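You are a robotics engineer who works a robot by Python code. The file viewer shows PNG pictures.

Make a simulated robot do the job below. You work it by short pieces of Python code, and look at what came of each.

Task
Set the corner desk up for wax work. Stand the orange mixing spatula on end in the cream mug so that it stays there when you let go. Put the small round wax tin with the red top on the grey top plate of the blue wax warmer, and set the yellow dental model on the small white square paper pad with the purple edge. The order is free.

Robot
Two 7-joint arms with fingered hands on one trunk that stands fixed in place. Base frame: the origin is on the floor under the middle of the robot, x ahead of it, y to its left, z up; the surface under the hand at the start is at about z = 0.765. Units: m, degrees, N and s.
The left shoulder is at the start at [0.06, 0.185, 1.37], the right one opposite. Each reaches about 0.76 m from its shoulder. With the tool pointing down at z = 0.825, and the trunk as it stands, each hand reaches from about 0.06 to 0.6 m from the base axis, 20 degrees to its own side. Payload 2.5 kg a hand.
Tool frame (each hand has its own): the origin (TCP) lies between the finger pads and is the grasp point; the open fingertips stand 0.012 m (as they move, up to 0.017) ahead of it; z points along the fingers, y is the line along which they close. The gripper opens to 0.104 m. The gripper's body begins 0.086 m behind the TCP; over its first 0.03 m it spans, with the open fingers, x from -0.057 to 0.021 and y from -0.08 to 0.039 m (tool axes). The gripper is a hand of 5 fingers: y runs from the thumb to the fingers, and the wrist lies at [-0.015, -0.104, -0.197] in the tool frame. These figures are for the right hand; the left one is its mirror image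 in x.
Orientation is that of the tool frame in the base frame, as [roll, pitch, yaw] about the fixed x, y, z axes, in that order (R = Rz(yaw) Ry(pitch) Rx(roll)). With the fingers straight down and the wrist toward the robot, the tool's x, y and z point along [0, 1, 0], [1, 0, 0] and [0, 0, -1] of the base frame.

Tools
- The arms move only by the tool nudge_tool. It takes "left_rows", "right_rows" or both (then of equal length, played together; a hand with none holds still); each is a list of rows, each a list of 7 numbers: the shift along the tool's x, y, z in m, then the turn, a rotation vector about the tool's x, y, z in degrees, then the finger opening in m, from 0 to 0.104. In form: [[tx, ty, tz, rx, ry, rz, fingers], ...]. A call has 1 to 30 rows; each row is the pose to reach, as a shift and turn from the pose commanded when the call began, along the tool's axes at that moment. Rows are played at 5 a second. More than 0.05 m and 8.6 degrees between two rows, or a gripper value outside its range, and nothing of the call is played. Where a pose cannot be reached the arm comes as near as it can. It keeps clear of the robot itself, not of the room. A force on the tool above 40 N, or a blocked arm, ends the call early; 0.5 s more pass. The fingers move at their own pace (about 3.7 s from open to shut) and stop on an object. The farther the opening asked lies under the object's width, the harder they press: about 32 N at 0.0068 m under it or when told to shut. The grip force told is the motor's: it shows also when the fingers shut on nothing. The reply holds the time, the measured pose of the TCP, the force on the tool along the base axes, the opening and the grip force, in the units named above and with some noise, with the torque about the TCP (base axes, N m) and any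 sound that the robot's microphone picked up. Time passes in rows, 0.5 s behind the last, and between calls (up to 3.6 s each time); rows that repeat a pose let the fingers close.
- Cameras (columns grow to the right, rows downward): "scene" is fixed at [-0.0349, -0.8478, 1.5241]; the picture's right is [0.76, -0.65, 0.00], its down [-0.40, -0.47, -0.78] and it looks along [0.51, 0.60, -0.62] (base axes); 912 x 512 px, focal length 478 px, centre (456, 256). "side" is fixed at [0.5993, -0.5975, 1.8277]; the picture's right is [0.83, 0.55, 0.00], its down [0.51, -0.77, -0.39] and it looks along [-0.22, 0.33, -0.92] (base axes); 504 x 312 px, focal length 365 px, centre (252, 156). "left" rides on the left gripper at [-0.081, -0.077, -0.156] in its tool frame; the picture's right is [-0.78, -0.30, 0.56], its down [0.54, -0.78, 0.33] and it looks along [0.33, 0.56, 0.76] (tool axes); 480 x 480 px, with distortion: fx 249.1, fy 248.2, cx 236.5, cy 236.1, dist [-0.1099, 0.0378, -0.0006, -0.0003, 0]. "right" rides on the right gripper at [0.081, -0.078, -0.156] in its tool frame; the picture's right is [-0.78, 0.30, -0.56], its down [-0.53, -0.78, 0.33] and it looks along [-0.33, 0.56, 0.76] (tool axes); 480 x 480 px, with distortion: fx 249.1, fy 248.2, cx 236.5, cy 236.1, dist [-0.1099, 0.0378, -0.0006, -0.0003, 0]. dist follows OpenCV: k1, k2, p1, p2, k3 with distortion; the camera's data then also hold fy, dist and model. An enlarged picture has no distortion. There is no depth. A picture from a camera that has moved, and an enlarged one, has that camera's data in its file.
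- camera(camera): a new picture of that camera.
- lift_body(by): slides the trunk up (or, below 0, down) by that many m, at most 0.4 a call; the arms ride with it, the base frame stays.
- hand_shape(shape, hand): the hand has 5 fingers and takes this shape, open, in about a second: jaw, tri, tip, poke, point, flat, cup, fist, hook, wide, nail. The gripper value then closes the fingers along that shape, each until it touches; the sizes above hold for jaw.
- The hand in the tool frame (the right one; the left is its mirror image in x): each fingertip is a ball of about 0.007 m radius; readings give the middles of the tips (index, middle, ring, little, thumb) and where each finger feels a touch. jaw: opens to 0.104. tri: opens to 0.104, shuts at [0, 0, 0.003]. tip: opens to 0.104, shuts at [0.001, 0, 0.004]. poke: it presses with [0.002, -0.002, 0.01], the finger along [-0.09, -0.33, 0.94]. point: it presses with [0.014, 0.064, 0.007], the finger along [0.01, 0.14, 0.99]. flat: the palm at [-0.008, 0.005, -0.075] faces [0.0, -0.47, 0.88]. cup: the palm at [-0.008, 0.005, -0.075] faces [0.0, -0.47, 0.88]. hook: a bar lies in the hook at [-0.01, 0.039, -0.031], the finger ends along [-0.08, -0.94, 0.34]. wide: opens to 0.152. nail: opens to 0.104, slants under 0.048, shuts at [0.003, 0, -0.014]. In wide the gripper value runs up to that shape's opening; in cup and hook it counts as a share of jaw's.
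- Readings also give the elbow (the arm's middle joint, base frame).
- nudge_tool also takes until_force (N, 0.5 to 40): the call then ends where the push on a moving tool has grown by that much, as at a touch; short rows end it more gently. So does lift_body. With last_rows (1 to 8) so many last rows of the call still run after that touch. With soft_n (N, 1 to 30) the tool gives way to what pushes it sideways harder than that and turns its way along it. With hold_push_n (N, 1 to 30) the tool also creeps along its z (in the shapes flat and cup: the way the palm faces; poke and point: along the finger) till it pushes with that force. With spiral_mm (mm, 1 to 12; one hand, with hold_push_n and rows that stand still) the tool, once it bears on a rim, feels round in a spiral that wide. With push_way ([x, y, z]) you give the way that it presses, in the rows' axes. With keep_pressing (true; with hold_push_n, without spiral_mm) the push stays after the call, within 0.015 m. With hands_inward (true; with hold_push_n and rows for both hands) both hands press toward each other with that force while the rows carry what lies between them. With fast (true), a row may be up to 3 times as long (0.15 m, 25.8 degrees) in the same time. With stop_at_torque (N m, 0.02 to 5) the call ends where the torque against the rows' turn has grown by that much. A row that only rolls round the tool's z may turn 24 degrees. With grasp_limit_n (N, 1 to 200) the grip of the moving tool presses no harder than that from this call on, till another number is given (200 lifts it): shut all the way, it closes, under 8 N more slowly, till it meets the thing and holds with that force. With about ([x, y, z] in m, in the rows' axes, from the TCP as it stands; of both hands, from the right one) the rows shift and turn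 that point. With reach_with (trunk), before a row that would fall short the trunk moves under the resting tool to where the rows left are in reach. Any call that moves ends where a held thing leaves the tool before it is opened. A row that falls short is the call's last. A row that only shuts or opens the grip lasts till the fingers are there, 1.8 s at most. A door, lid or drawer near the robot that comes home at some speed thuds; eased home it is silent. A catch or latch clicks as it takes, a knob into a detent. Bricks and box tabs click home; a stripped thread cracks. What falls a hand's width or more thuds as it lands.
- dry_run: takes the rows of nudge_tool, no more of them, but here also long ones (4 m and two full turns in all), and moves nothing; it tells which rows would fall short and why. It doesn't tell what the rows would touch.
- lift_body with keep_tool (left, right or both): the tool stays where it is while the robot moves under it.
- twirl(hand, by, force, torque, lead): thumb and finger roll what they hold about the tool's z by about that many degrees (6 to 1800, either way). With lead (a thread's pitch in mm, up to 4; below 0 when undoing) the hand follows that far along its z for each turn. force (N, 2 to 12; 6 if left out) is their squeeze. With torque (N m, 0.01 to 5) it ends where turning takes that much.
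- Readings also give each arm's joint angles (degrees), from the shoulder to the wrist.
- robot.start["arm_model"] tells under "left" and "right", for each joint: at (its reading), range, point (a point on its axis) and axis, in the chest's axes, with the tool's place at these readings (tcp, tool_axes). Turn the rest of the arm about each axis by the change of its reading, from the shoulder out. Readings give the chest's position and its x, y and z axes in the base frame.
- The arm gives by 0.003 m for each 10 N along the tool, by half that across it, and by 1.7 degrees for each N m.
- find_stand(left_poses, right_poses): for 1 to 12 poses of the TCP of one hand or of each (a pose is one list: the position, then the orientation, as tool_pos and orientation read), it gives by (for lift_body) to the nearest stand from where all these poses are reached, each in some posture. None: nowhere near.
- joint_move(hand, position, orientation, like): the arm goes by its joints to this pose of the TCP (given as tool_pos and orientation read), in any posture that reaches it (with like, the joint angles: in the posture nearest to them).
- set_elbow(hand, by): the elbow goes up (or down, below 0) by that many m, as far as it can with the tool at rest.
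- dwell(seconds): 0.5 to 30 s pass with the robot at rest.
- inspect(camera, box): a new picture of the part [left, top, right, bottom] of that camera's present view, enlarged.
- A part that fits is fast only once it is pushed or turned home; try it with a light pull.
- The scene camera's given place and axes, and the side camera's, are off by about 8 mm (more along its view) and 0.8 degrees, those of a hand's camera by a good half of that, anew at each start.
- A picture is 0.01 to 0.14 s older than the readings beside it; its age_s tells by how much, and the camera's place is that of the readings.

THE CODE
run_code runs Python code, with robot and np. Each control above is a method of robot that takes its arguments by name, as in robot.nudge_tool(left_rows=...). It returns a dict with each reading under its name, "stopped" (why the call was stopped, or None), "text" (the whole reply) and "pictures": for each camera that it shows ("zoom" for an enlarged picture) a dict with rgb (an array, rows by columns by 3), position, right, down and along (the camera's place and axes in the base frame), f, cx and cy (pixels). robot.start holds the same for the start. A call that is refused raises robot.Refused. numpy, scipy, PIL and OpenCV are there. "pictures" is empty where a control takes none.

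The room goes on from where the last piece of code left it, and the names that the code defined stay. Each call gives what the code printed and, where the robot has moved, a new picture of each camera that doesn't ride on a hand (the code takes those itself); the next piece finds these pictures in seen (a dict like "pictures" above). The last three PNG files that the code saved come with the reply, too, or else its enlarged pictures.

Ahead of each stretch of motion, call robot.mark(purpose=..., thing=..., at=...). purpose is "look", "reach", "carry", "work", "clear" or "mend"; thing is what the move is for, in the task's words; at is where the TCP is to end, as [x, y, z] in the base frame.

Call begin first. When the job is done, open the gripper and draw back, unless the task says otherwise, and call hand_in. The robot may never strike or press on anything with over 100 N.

Request:
begin()

```text
The code runs in /workdir/runs/start0.
time: 0.0
left_tool_pos: [0.5303, -0.029, 1.2421]
left_orientation: [-180.0, 0.0, 90.1]
left_wrist_force: [0.5, -0.1, 0.7]
left_ft_torque: [-0.04, 0.0, 0.0]
left_width: 0.1036
left_gripper_force: 0.2
left_shape: jaw
left_fingertips: [[-0.0062, 0.0582, 0.0027], [0.0111, 0.0594, 0.0045], [0.0271, 0.0595, 0.0002], [0.0428, 0.0571, -0.0193], [0.0001, -0.0589, 0.0026]]
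left_joint angles: [72.7, 2.4, -50.5, 83.3, 29.1, -104.4, 51.8]
left_elbow: [0.3228, 0.1822, 1.3019]
right_tool_pos: [0.3368, -0.4108, 1.0607]
right_orientation: [-180.0, 0.0, 90.0]
right_wrist_force: [-0.4, 1.1, -0.6]
right_ft_torque: [0.0, 0.02, -0.06]
right_width: 0.1039
right_gripper_force: 0.0
right_shape: jaw
right_fingertips: [[0.006, 0.0579, 0.003], [-0.0102, 0.0594, 0.0039], [-0.0278, 0.0589, -0.0003], [-0.0426, 0.0577, -0.0189], [-0.0006, -0.0594, 0.0017]]
right_joint angles: [-0.5, 113.9, -48.7, 115.6, 10.2, -7.0, 95.4]
right_elbow: [0.0736, -0.4394, 1.4653]
trunk travel left (down, up): [-0.765, 0.175]
chest position: [0.0003, -0.0, 1.3691]
chest axes: [[1.0, 0.0, 0.0], [0.0, 1.0, 0.0], [0.0, 0.0, 1.0]]
at 0 s; pictures: scene, side
```

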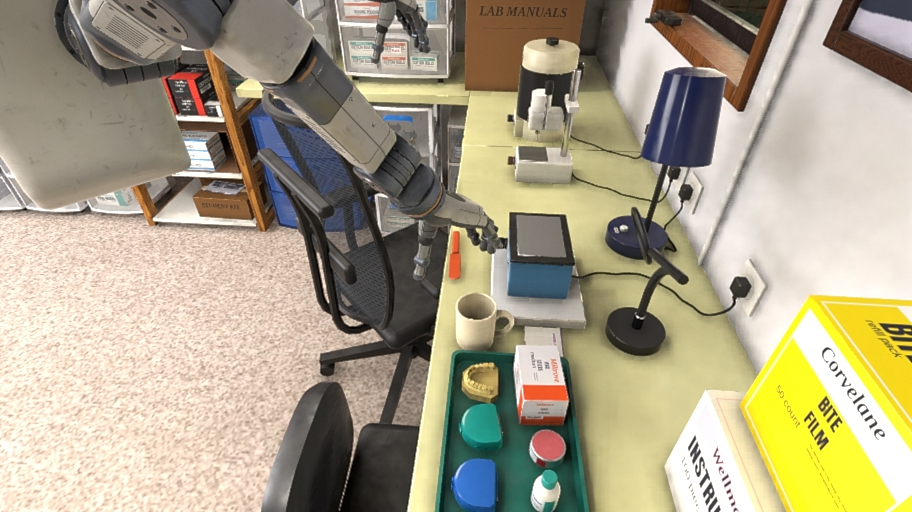

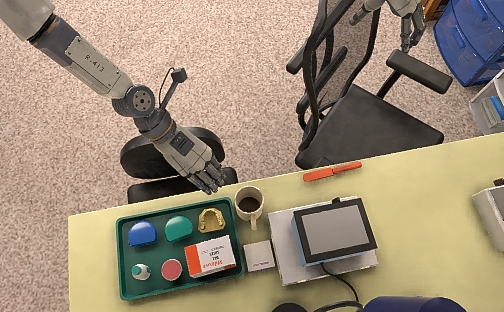

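```python
from PIL import Image
import json
print(robot.start.keys())
print(robot.start['text'])
for k,v in robot.start['pictures'].items():
    print(k,{a:b for a,b in v.items() if a!='rgb'})
print(robot.start['arm_model'])
def save(p,name):
    Image.fromarray(p['rgb']).save(name)
z1=robot.inspect(camera='scene',box=[420,200,620,350])
z2=robot.inspect(camera='scene',box=[420,320,620,480])
z3=robot.inspect(camera='side',box=[140,170,290,300])
for i,z in enumerate([z1,z2,z3]):
    p=z['pictures']['zoom']; print(z['text'],p['rgb'].shape,{a:b for a,b in p.items() if a!='rgb'})
    save(p,f'z{i}.png')
```

```text
dict_keys(['stopped', 'text', 'time', 'left_tool_pos', 'left_orientation', 'left_wrist_force', 'left_ft_torque', 'left_width', 'left_gripper_force', 'left_shape', 'left_fingertips', 'left_joint angles', 'left_elbow', 'right_tool_pos', 'right_orientation', 'right_wrist_force', 'right_ft_torque', 'right_width', 'right_gripper_force', 'right_shape', 'right_fingertips', 'right_joint angles', 'right_elbow', 'trunk travel left (down, up)', 'chest position', 'chest axes', 'pictures', 'arm_model'])
time: 0.0
left_tool_pos: [0.5303, -0.029, 1.2421]
left_orientation: [-180.0, 0.0, 90.1]
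left_wrist_force: [0.5, -0.1, 0.7]
left_ft_torque: [-0.04, 0.0, 0.0]
left_width: 0.1036
left_gripper_force: 0.2
left_shape: jaw
left_fingertips: [[-0.0062, 0.0582, 0.0027], [0.0111, 0.0594, 0.0045], [0.0271, 0.0595, 0.0002], [0.0428, 0.0571, -0.0193], [0.0001, -0.0589, 0.0026]]
left_joint angles: [72.7, 2.4, -50.5, 83.3, 29.1, -104.4, 51.8]
left_elbow: [0.3228, 0.1822, 1.3019]
right_tool_pos: [0.3368, -0.4108, 1.0607]
right_orientation: [-180.0, 0.0, 90.0]
right_wrist_force: [-0.4, 1.1, -0.6]
right_ft_torque: [0.0, 0.02, -0.06]
right_width: 0.1039
right_gripper_force: 0.0
right_shape: jaw
right_fingertips: [[0.006, 0.0579, 0.003], [-0.0102, 0.0594, 0.0039], [-0.0278, 0.0589, -0.0003], [-0.0426, 0.0577, -0.0189], [-0.0006, -0.0594, 0.0017]]
right_joint angles: [-0.5, 113.9, -48.7, 115.6, 10.2, -7.0, 95.4]
right_elbow: [0.0736, -0.4394, 1.4653]
trunk travel left (down, up): [-0.765, 0.175]
chest position: [0.0003, -0.0, 1.3691]
chest axes: [[1.0, 0.0, 0.0], [0.0, 1.0, 0.0], [0.0, 0.0, 1.0]]
scene {'position': array([-0.0349, -0.8478,  1.5241]), 'right': array([ 0.7614, -0.6482,  0.    ]), 'down': array([-0.4021, -0.4724, -0.7843]), 'along': array([ 0.5084,  0.5972, -0.6203]), 'f': 477.6, 'cx': 456.0, 'cy': 256.0, 'age_s': 0.031}
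right {'position': array([ 0.2585, -0.3289,  1.2148]), 'right': array([ 0.2953, -0.7768,  0.5562]), 'down': array([-0.7777, -0.5336, -0.3323]), 'along': array([ 0.5549, -0.3345, -0.7617]), 'f': 249.1, 'cx': 236.5, 'cy': 236.1, 'fy': 248.2, 'dist': array([-0.1099,  0.0378, -0.0006, -0.0003,  0.    ]), 'model': 'radial', 'age_s': 0.02}
left {'position': array([ 0.4532, -0.111 ,  1.3973]), 'right': array([-0.2954, -0.7768, -0.5562]), 'down': array([-0.7788,  0.533 , -0.3307]), 'along': array([ 0.5534,  0.3355, -0.7623]), 'f': 249.1, 'cx': 236.5, 'cy': 236.1, 'fy': 248.2, 'dist': array([-0.1099,  0.0378, -0.0006, -0.0003,  0.    ]), 'model': 'radial', 'age_s': 0.034}
side {'position': array([ 0.5993, -0.5975,  1.8277]), 'right': array([0.8347, 0.5507, 0.    ]), 'down': array([ 0.5069, -0.7682, -0.391 ]), 'along': array([-0.2153,  0.3264, -0.9204]), 'f': 365.4, 'cx': 252.0, 'cy': 156.0, 'age_s': 0.012}
{'left': {'at': [72.68, 2.38, -50.51, 83.27, 29.13, -104.38, 51.79], 'range': [[-66.0, 170.0], [-23.0, 147.0], [-147.0, 147.0], [2.0, 144.0], [-164.0, 164.0], [-115.0, 115.0], [-172.0, 172.0]], 'point': [[0.06, 0.1262, 0.0], [0.06, 0.185, 0.0], [0.1372, 0.1884, -0.0241], [0.3219, 0.1808, -0.0683], [0.3678, 0.1201, -0.0292], [0.4262, -0.0144, 0.0696], [0.4593, -0.0144, 0.0256]], 'axis': [[0.0, -1.0, 0.0], [0.2976, 0.0, 0.9547], [-0.9539, -0.0415, 0.2974], [-0.2045, -0.6354, -0.7446], [-0.3301, 0.7609, -0.5586], [-0.6273, -0.6191, -0.4725], [-0.6013, -0.0007, 0.799]], 'slides': [False, False, False, False, False, False, False], 'tcp': [0.5305, -0.0293, -0.1277], 'tool_axes': [[-0.001, 1.0, 0.0001], [1.0, 0.001, -0.0007], [-0.0007, 0.0001, -1.0]]}, 'right': {'at': [-0.46, 113.9, -48.74, 115.62, 10.21, -6.96, 95.38], 'range': [[-66.0, 170.0], [-23.0, 147.0], [-147.0, 147.0], [2.0,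 144.0], [-164.0, 164.0], [-115.0, 115.0], [-172.0, 172.0]], 'point': [[0.06, -0.1262, 0.0], [0.06, -0.185, 0.0], [0.0603, -0.2591, 0.0328], [0.0739, -0.4379, 0.0955], [0.1286, -0.447, 0.0303], [0.2326, -0.4257, -0.111], [0.2657, -0.4257, -0.155]], 'axis': [[0.0, -1.0, 0.0], [-1.0, 0.0, 0.008], [0.0033, -0.9142, 0.4052], [0.7565, 0.2672, 0.5969], [0.5883, 0.1206, -0.7996], [0.7952, 0.0935, 0.5991], [0.6018, -0.0001, -0.7987]], 'slides': [False, False, False, False, False, False, False], 'tcp': [0.3371, -0.4107, -0.3083], 'tool_axes': [[0.0003, 1.0, 0.0001], [1.0, -0.0003, 0.0], [0.0, 0.0001, -1.0]]}}
3.41 times; it has an f, cx and cy of its own (512, 912, 3) {'position': array([-0.0349, -0.8478,  1.5241]), 'right': array([ 0.7614, -0.6482,  0.    ]), 'down': array([-0.4021, -0.4724, -0.7843]), 'along': array([ 0.5084,  0.5972, -0.6203]), 'f': 1630.1, 'cx': 237.5, 'cy': 191.1, 'age_s': 0.031}
3.20 times; it has an f, cx and cy of its own (512, 912, 3) {'position': array([-0.0349, -0.8478,  1.5241]), 'right': array([ 0.7614, -0.6482,  0.    ]), 'down': array([-0.4021, -0.4724, -0.7843]), 'along': array([ 0.5084,  0.5972, -0.6203]), 'f': 1528.2, 'cx': 251.2, 'cy': -204.8, 'age_s': 0.031}
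2.40 times; it has an f, cx and cy of its own (312, 504, 3) {'position': array([ 0.5993, -0.5975,  1.8277]), 'right': array([0.8347, 0.5507, 0.    ]), 'down': array([ 0.5069, -0.7682, -0.391 ]), 'along': array([-0.2153,  0.3264, -0.9204]), 'f': 876.8, 'cx': 340.8, 'cy': -33.6, 'age_s': 0.012}
at 0 s; pictures: z0.png, z1.png, z2.png
```

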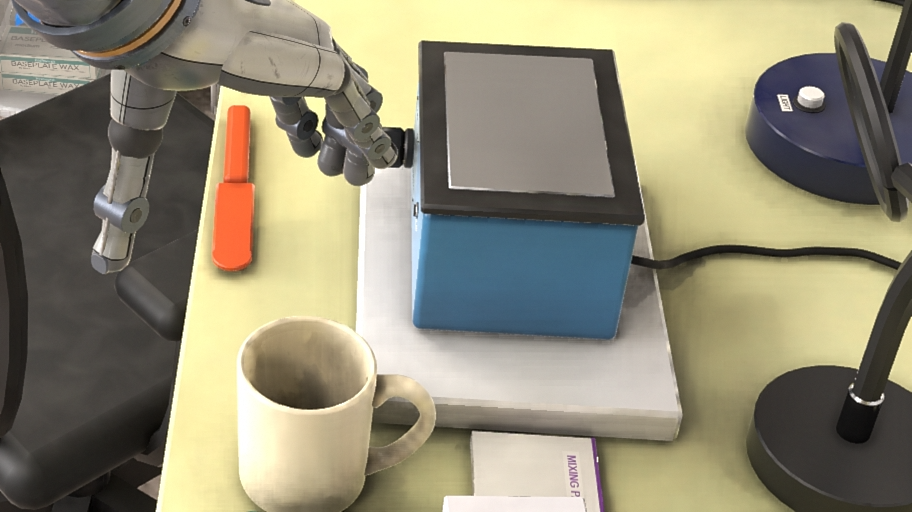

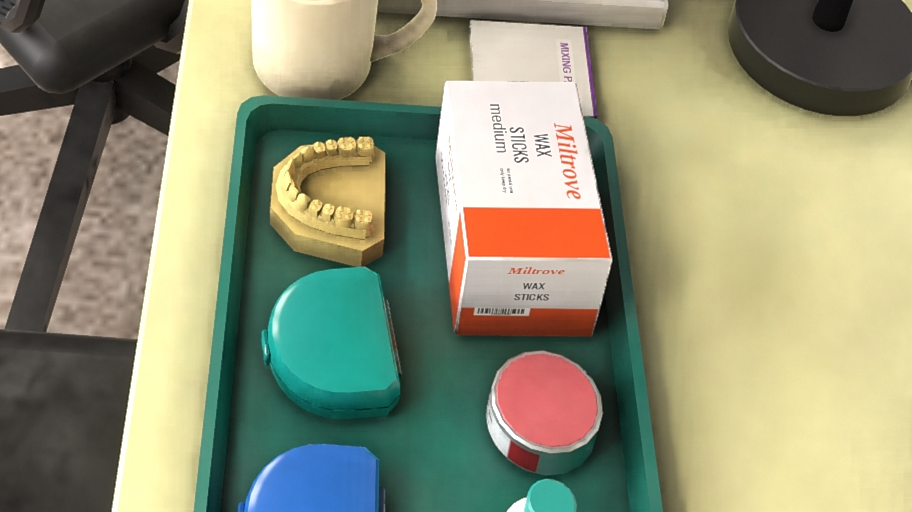

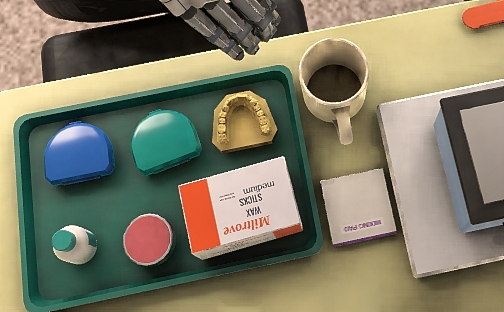

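```python
P0=robot.start['pictures']
def up(p,name,k=2):
    im=Image.fromarray(p['rgb']); im.resize((im.width*k,im.height*k),Image.LANCZOS).save(name)
up(P0['right'],'r.png'); up(P0['left'],'l.png'); up(P0['side'],'s.png',3)
```

```text
at 0 s; pictures: r.png, l.png, s.png
```

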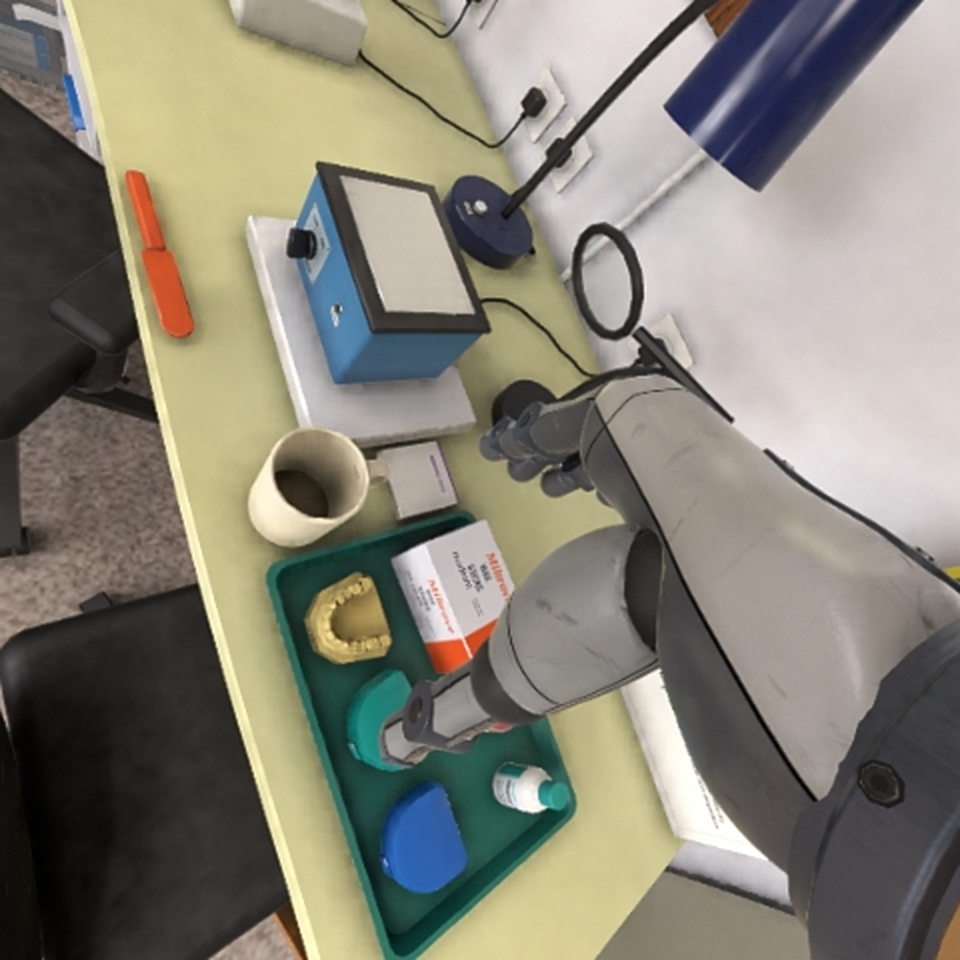

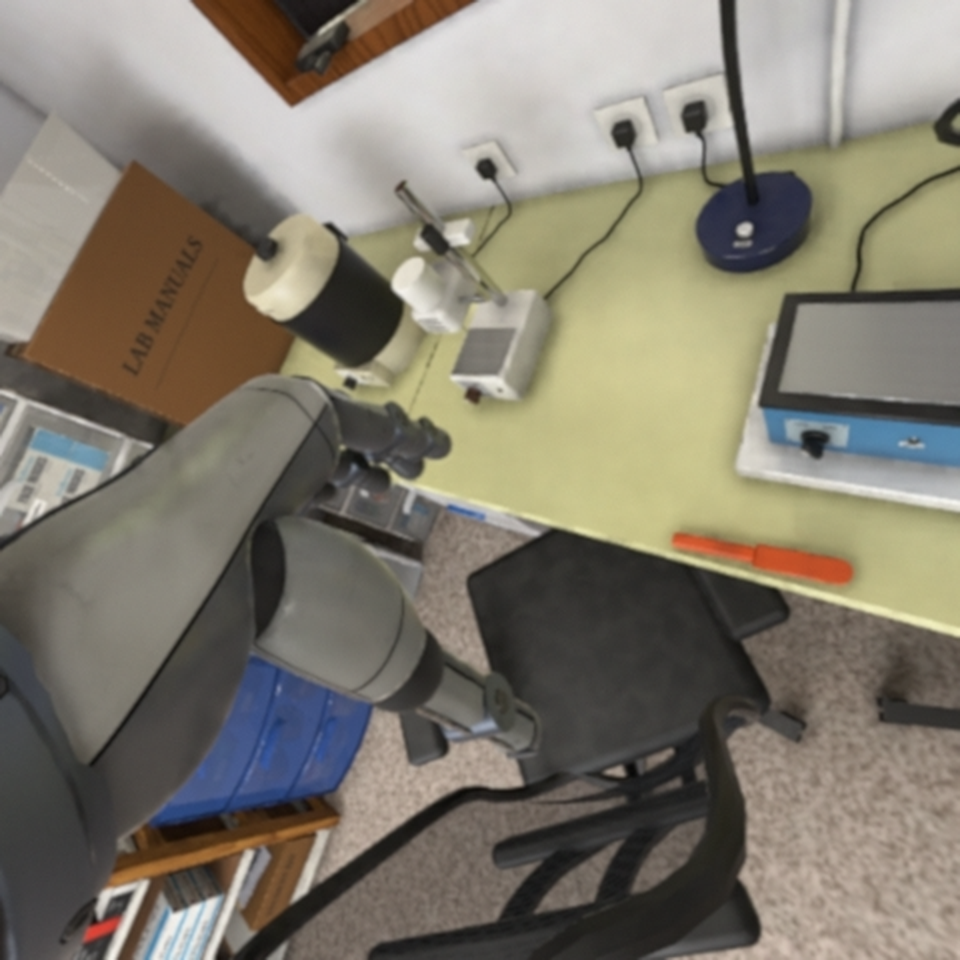

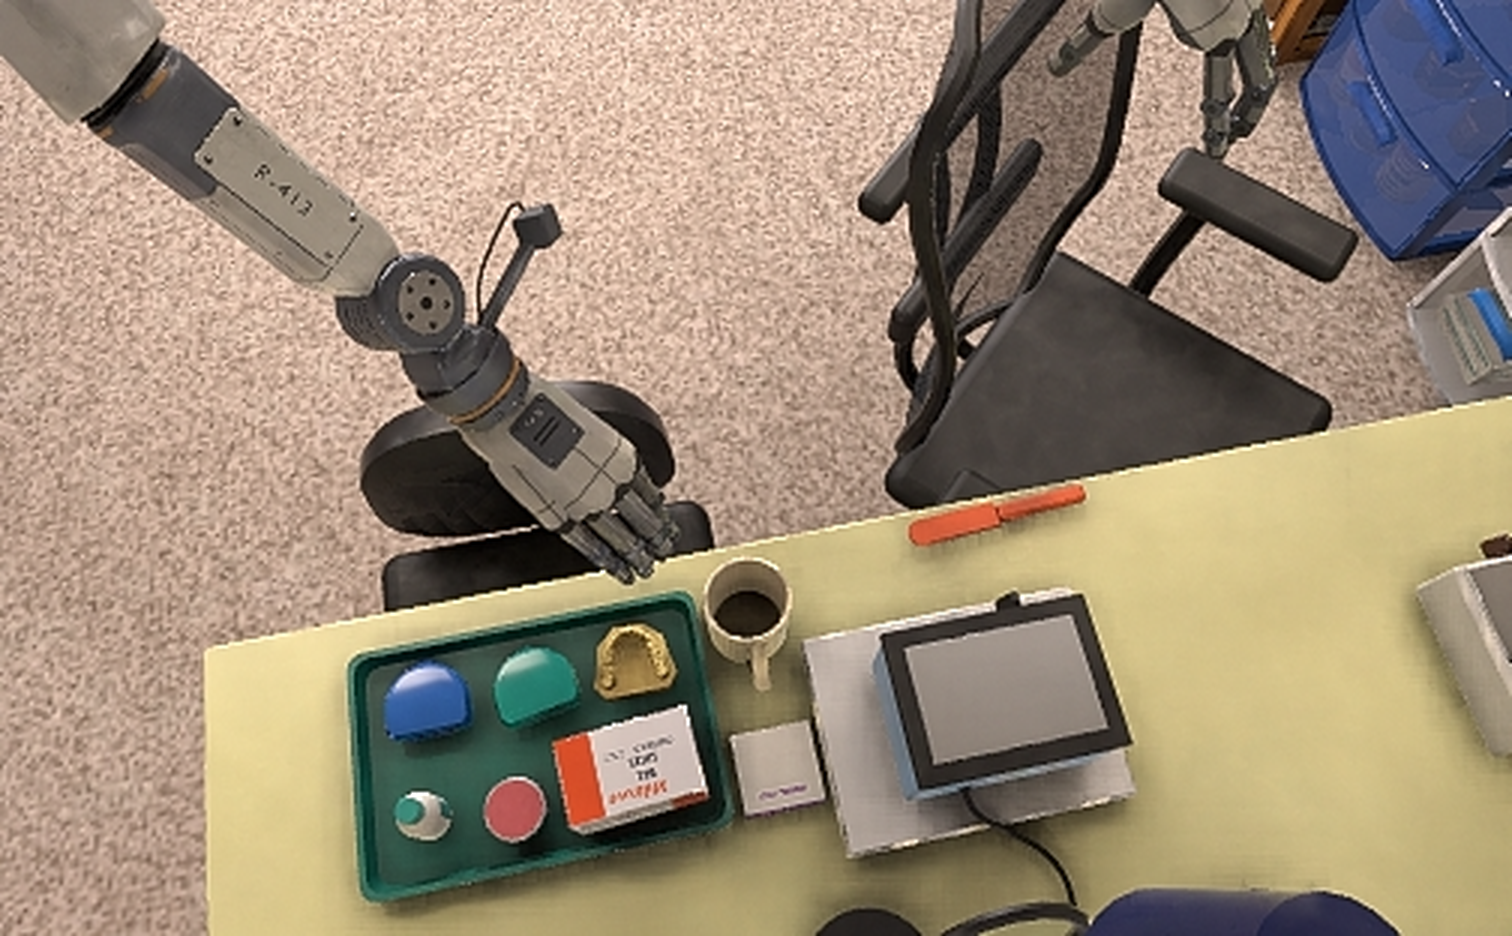

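```python
import cv2
from scipy.spatial.transform import Rotation as Ro
from scipy.optimize import least_squares
from PIL import ImageDraw
np.set_printoptions(precision=4,suppress=True,linewidth=160)
Z={}
def zoom(cam,box,name,k=1):
    z=robot.inspect(camera=cam,box=box); p=dict(z['pictures']['zoom']); p['cam']=cam
    if k!=1:
        im=Image.fromarray(p['rgb']); im=im.resize((im.width*k,im.height*k),Image.LANCZOS)
        p['rgb']=np.array(im); p['f']*=k; p['cx']=p['cx']*k; p['cy']=p['cy']*k
        if 'fy' in p: p['fy']*=k
    Z[name]=p; save(p,name+'.png'); print(name,z['text'],p['rgb'].shape,p['f'],p['cx'],p['cy'],p.get('fy'),p.get('dist'))
    return p
for n,z,c in [('z0',z1,'scene'),('z1',z2,'scene'),('z2',z3,'side')]:
    Z[n]=dict(z['pictures']['zoom']); Z[n]['cam']=c
zoom('right',[30,70,130,180],'rs',2)
zoom('left',[325,225,435,335],'ls',2)
zoom('scene',[410,215,500,300],'ss')
```

```text
rs 3.91 times; it has an f, cx and cy of its own (960, 960, 3) 1946.0 1780.2 1410.2 None None
ls 3.88 times; it has an f, cx and cy of its own (960, 960, 3) 1932.0 -696.0 110.6 None None
ss 6.02 times; it has an f, cx and cy of its own (512, 912, 3) 2876.7 462.0 247.0 None None
at 0 s; pictures: rs.png, ls.png, ss.png
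```

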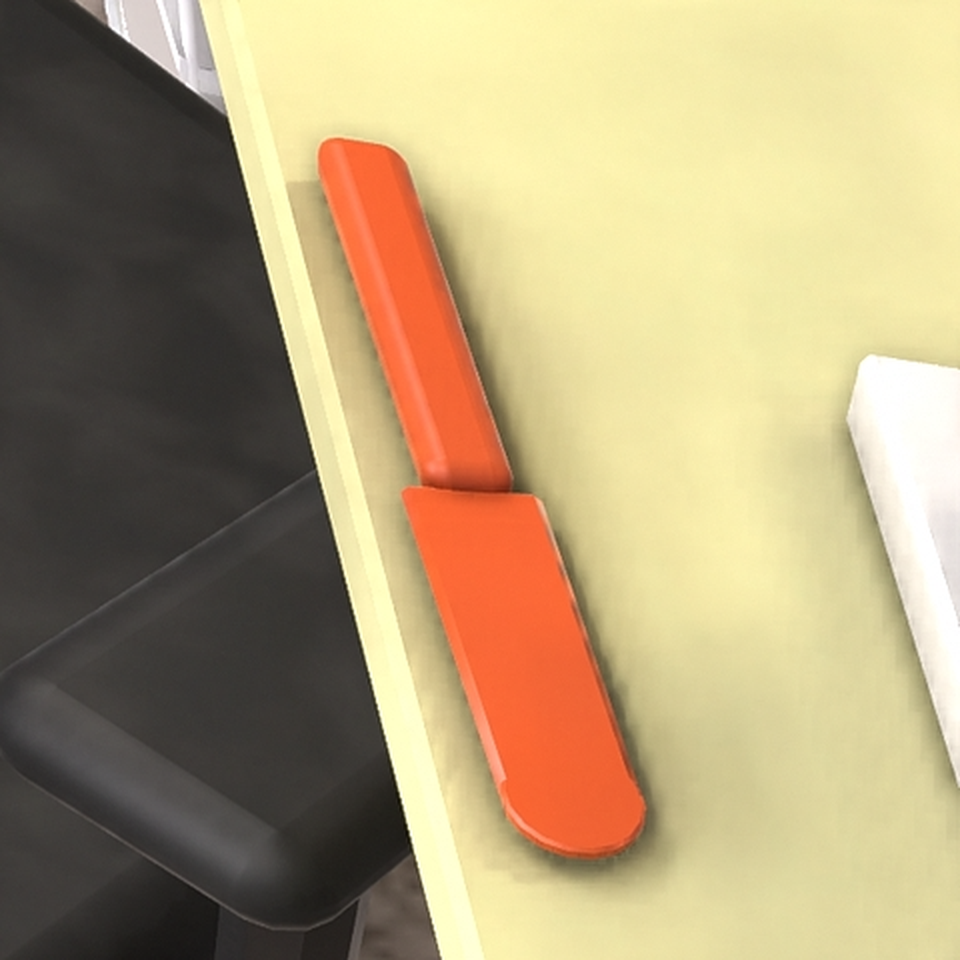

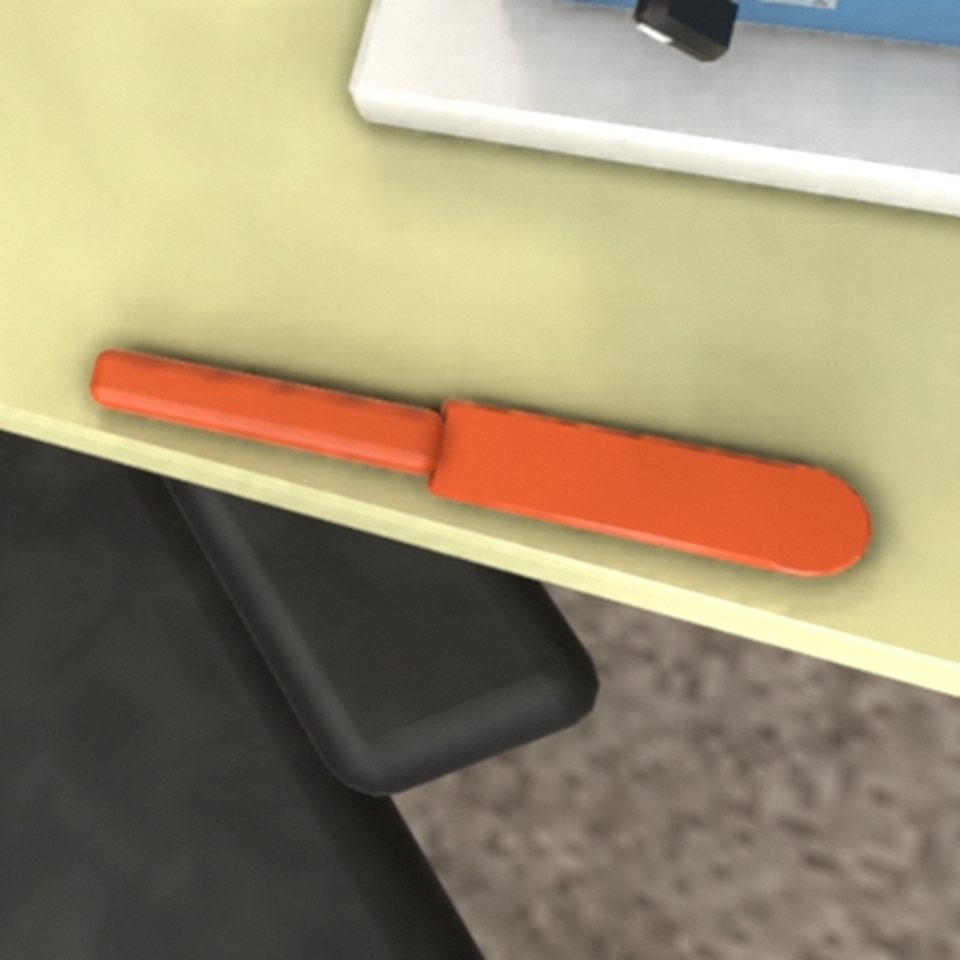

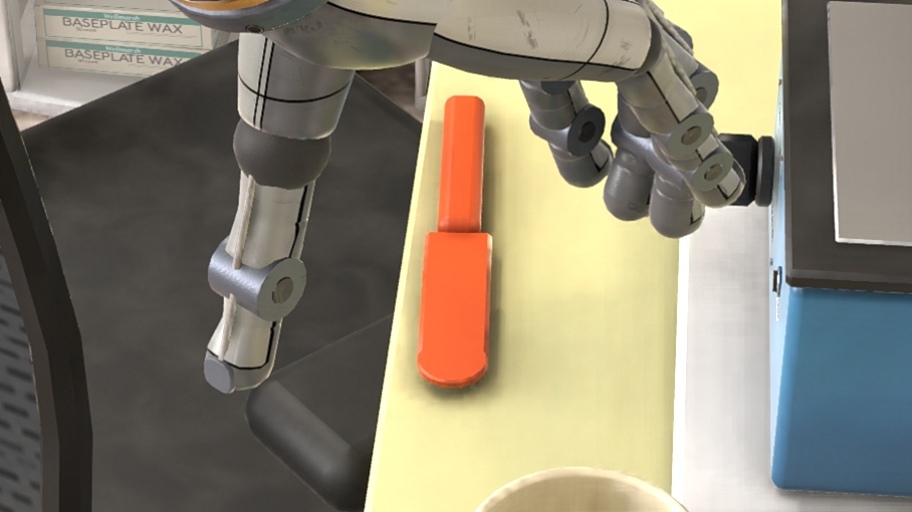

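```python
zoom('right',[110,70,270,230],'rw',2)
zoom('right',[115,205,255,345],'rm',2)
zoom('left',[340,90,480,260],'lw',2)
```

```text
rw 2.80 times; it has an f, cx and cy of its own (960, 960, 3) 1394.4 759.0 994.4 None None
rm 3.28 times; it has an f, cx and cy of its own (960, 960, 3) 1634.6 834.4 209.8 None None
lw 2.59 times; it has an f, cx and cy of its own (960, 960, 3) 1291.4 -430.2 824.2 None None
at 0 s; pictures: rw.png, rm.png, lw.png
```

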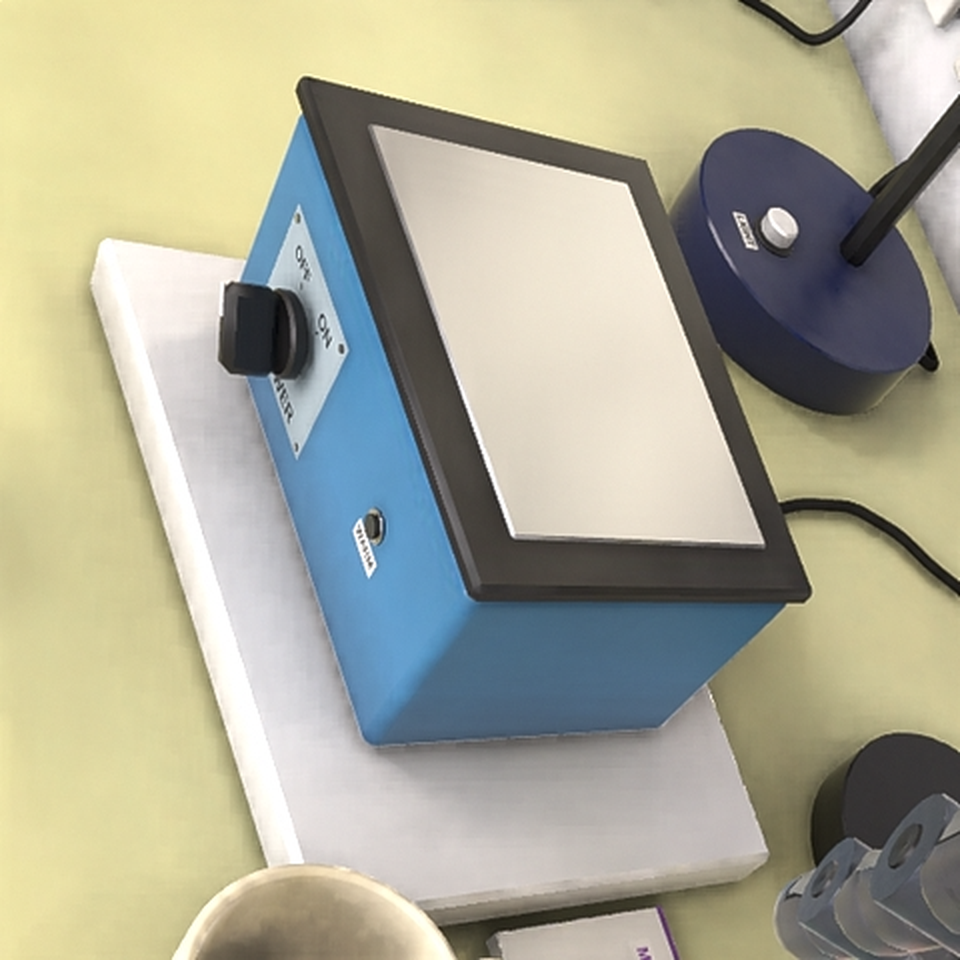

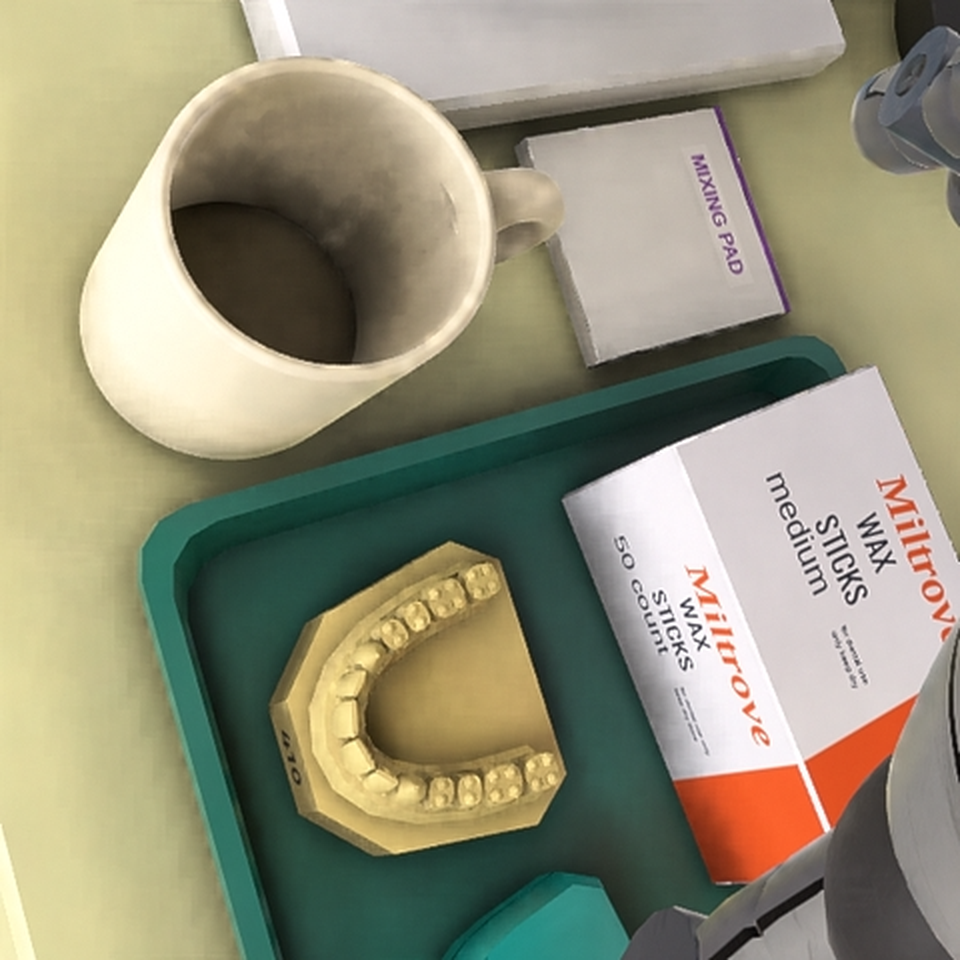

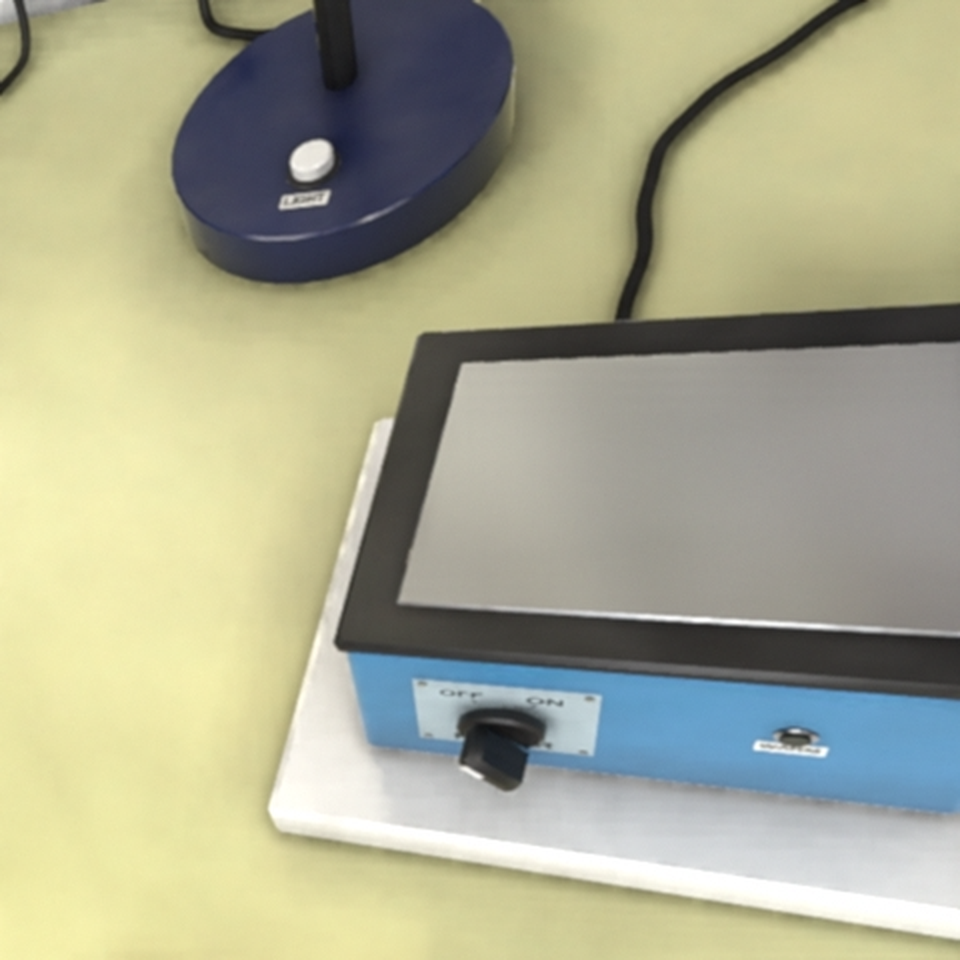

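```python
zoom('side',[260,155,400,290],'dw',3)
zoom('side',[180,180,290,285],'dm',3)
zoom('side',[110,200,230,305],'dt',3)
```

```text
dw 2.31 times; it has an f, cx and cy of its own (936, 1512, 3) 2533.2 215.10000000000002 6.8999999999999995 None None
dm 2.97 times; it has an f, cx and cy of its own (936, 1512, 3) 3256.7999999999997 907.5 -213.89999999999998 None None
dt 2.97 times; it has an f, cx and cy of its own (936, 1512, 3) 3256.7999999999997 1487.1 -392.09999999999997 None None
at 0 s; pictures: dw.png, dm.png, dt.png
```

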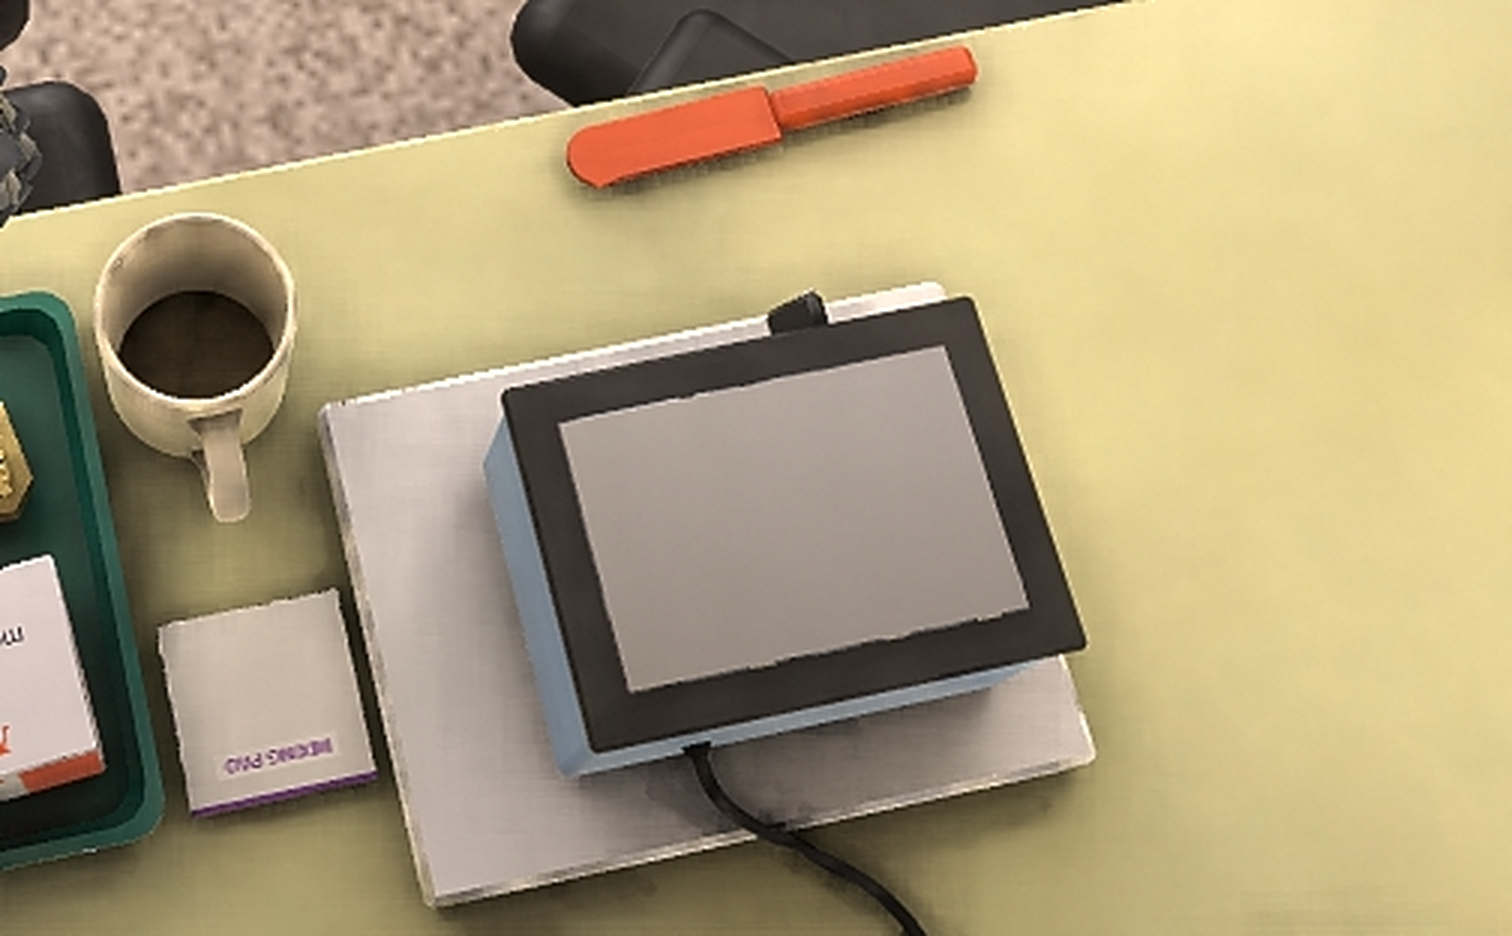

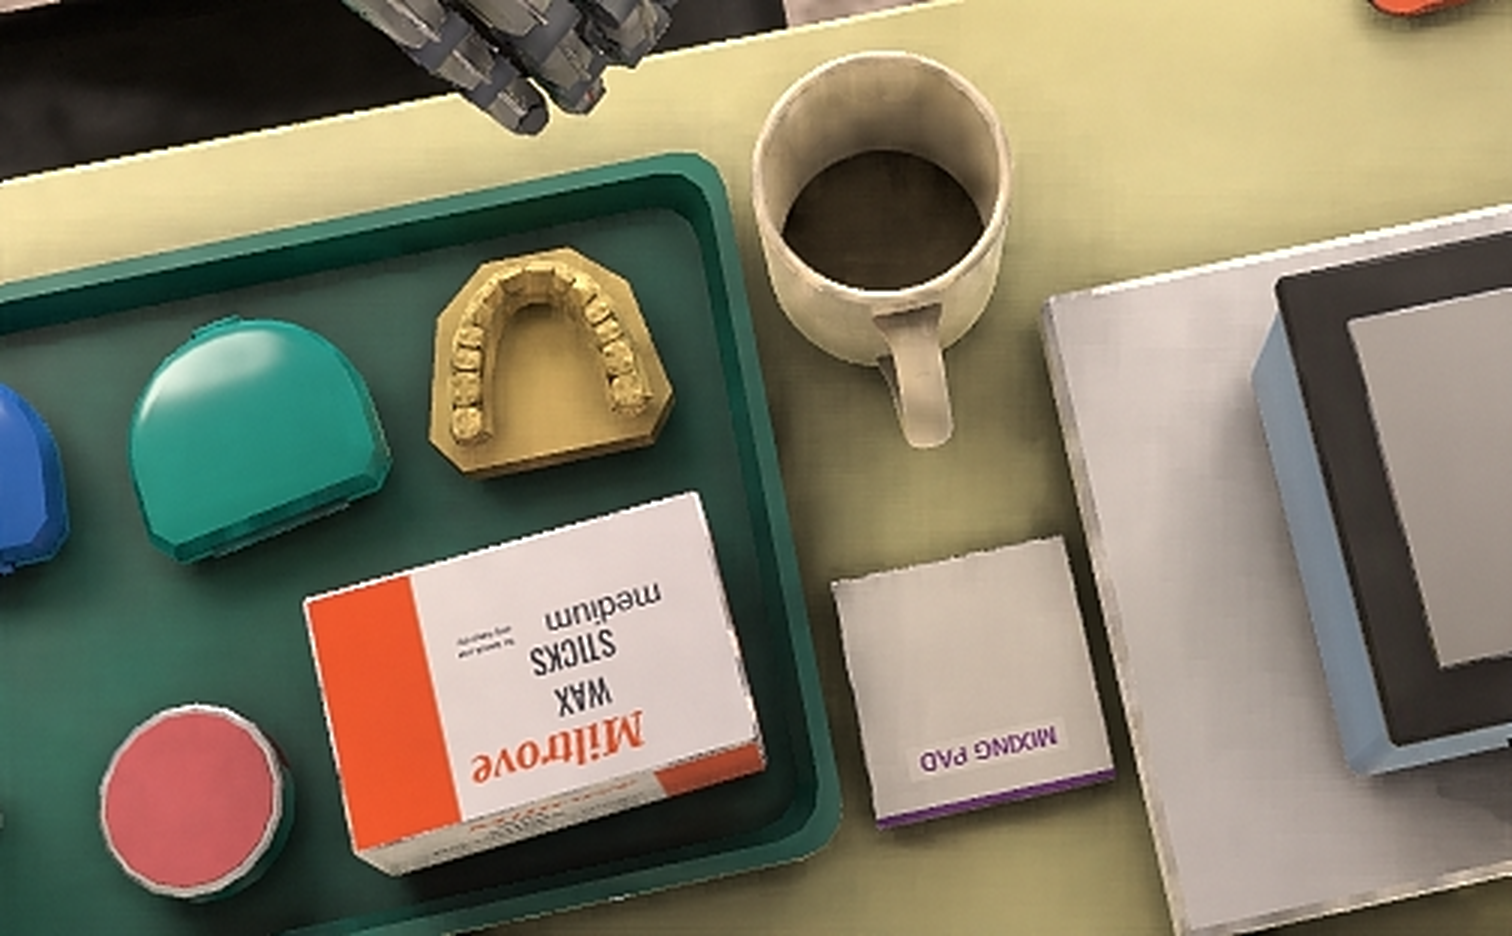

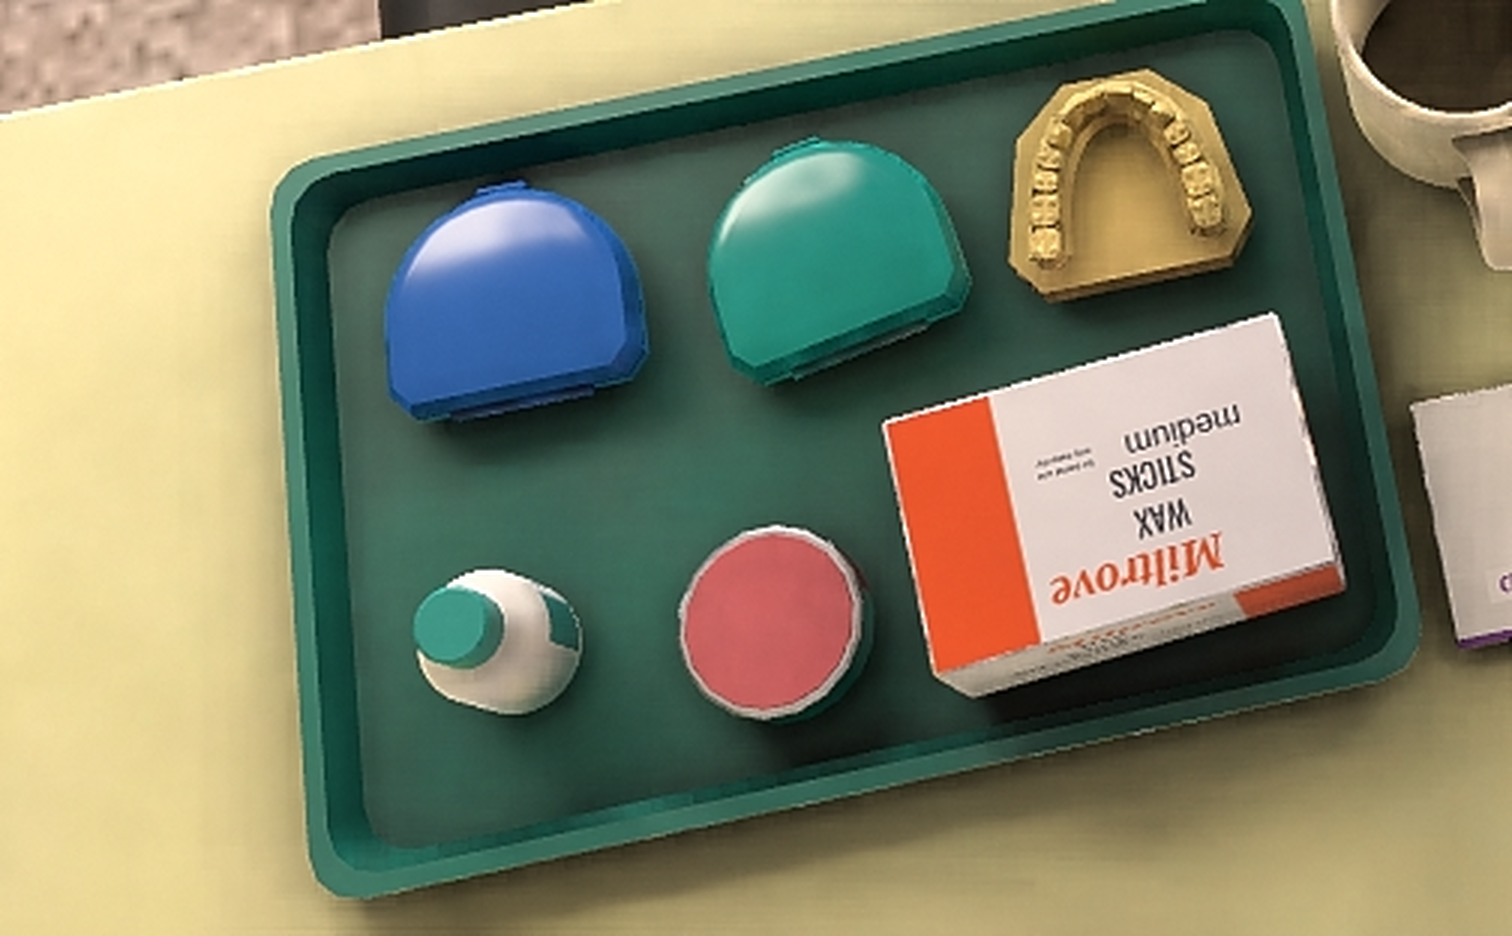

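```python
zoom('scene',[440,335,580,420],'sm',1)
zoom('scene',[470,425,610,512],'st',1)
zoom('right',[165,320,305,480],'rt',2)
```

```text
sm 6.02 times; it has an f, cx and cy of its own (512, 912, 3) 2876.7 130.7 -475.9 None None
st 5.88 times; it has an f, cx and cy of its own (512, 912, 3) 2810.6 -38.3 -994.6 None None
rt 2.66 times; it has an f, cx and cy of its own (960, 960, 3) 1322.8 487.8 -452.8 None None
at 0 s; pictures: sm.png, st.png, rt.png
```

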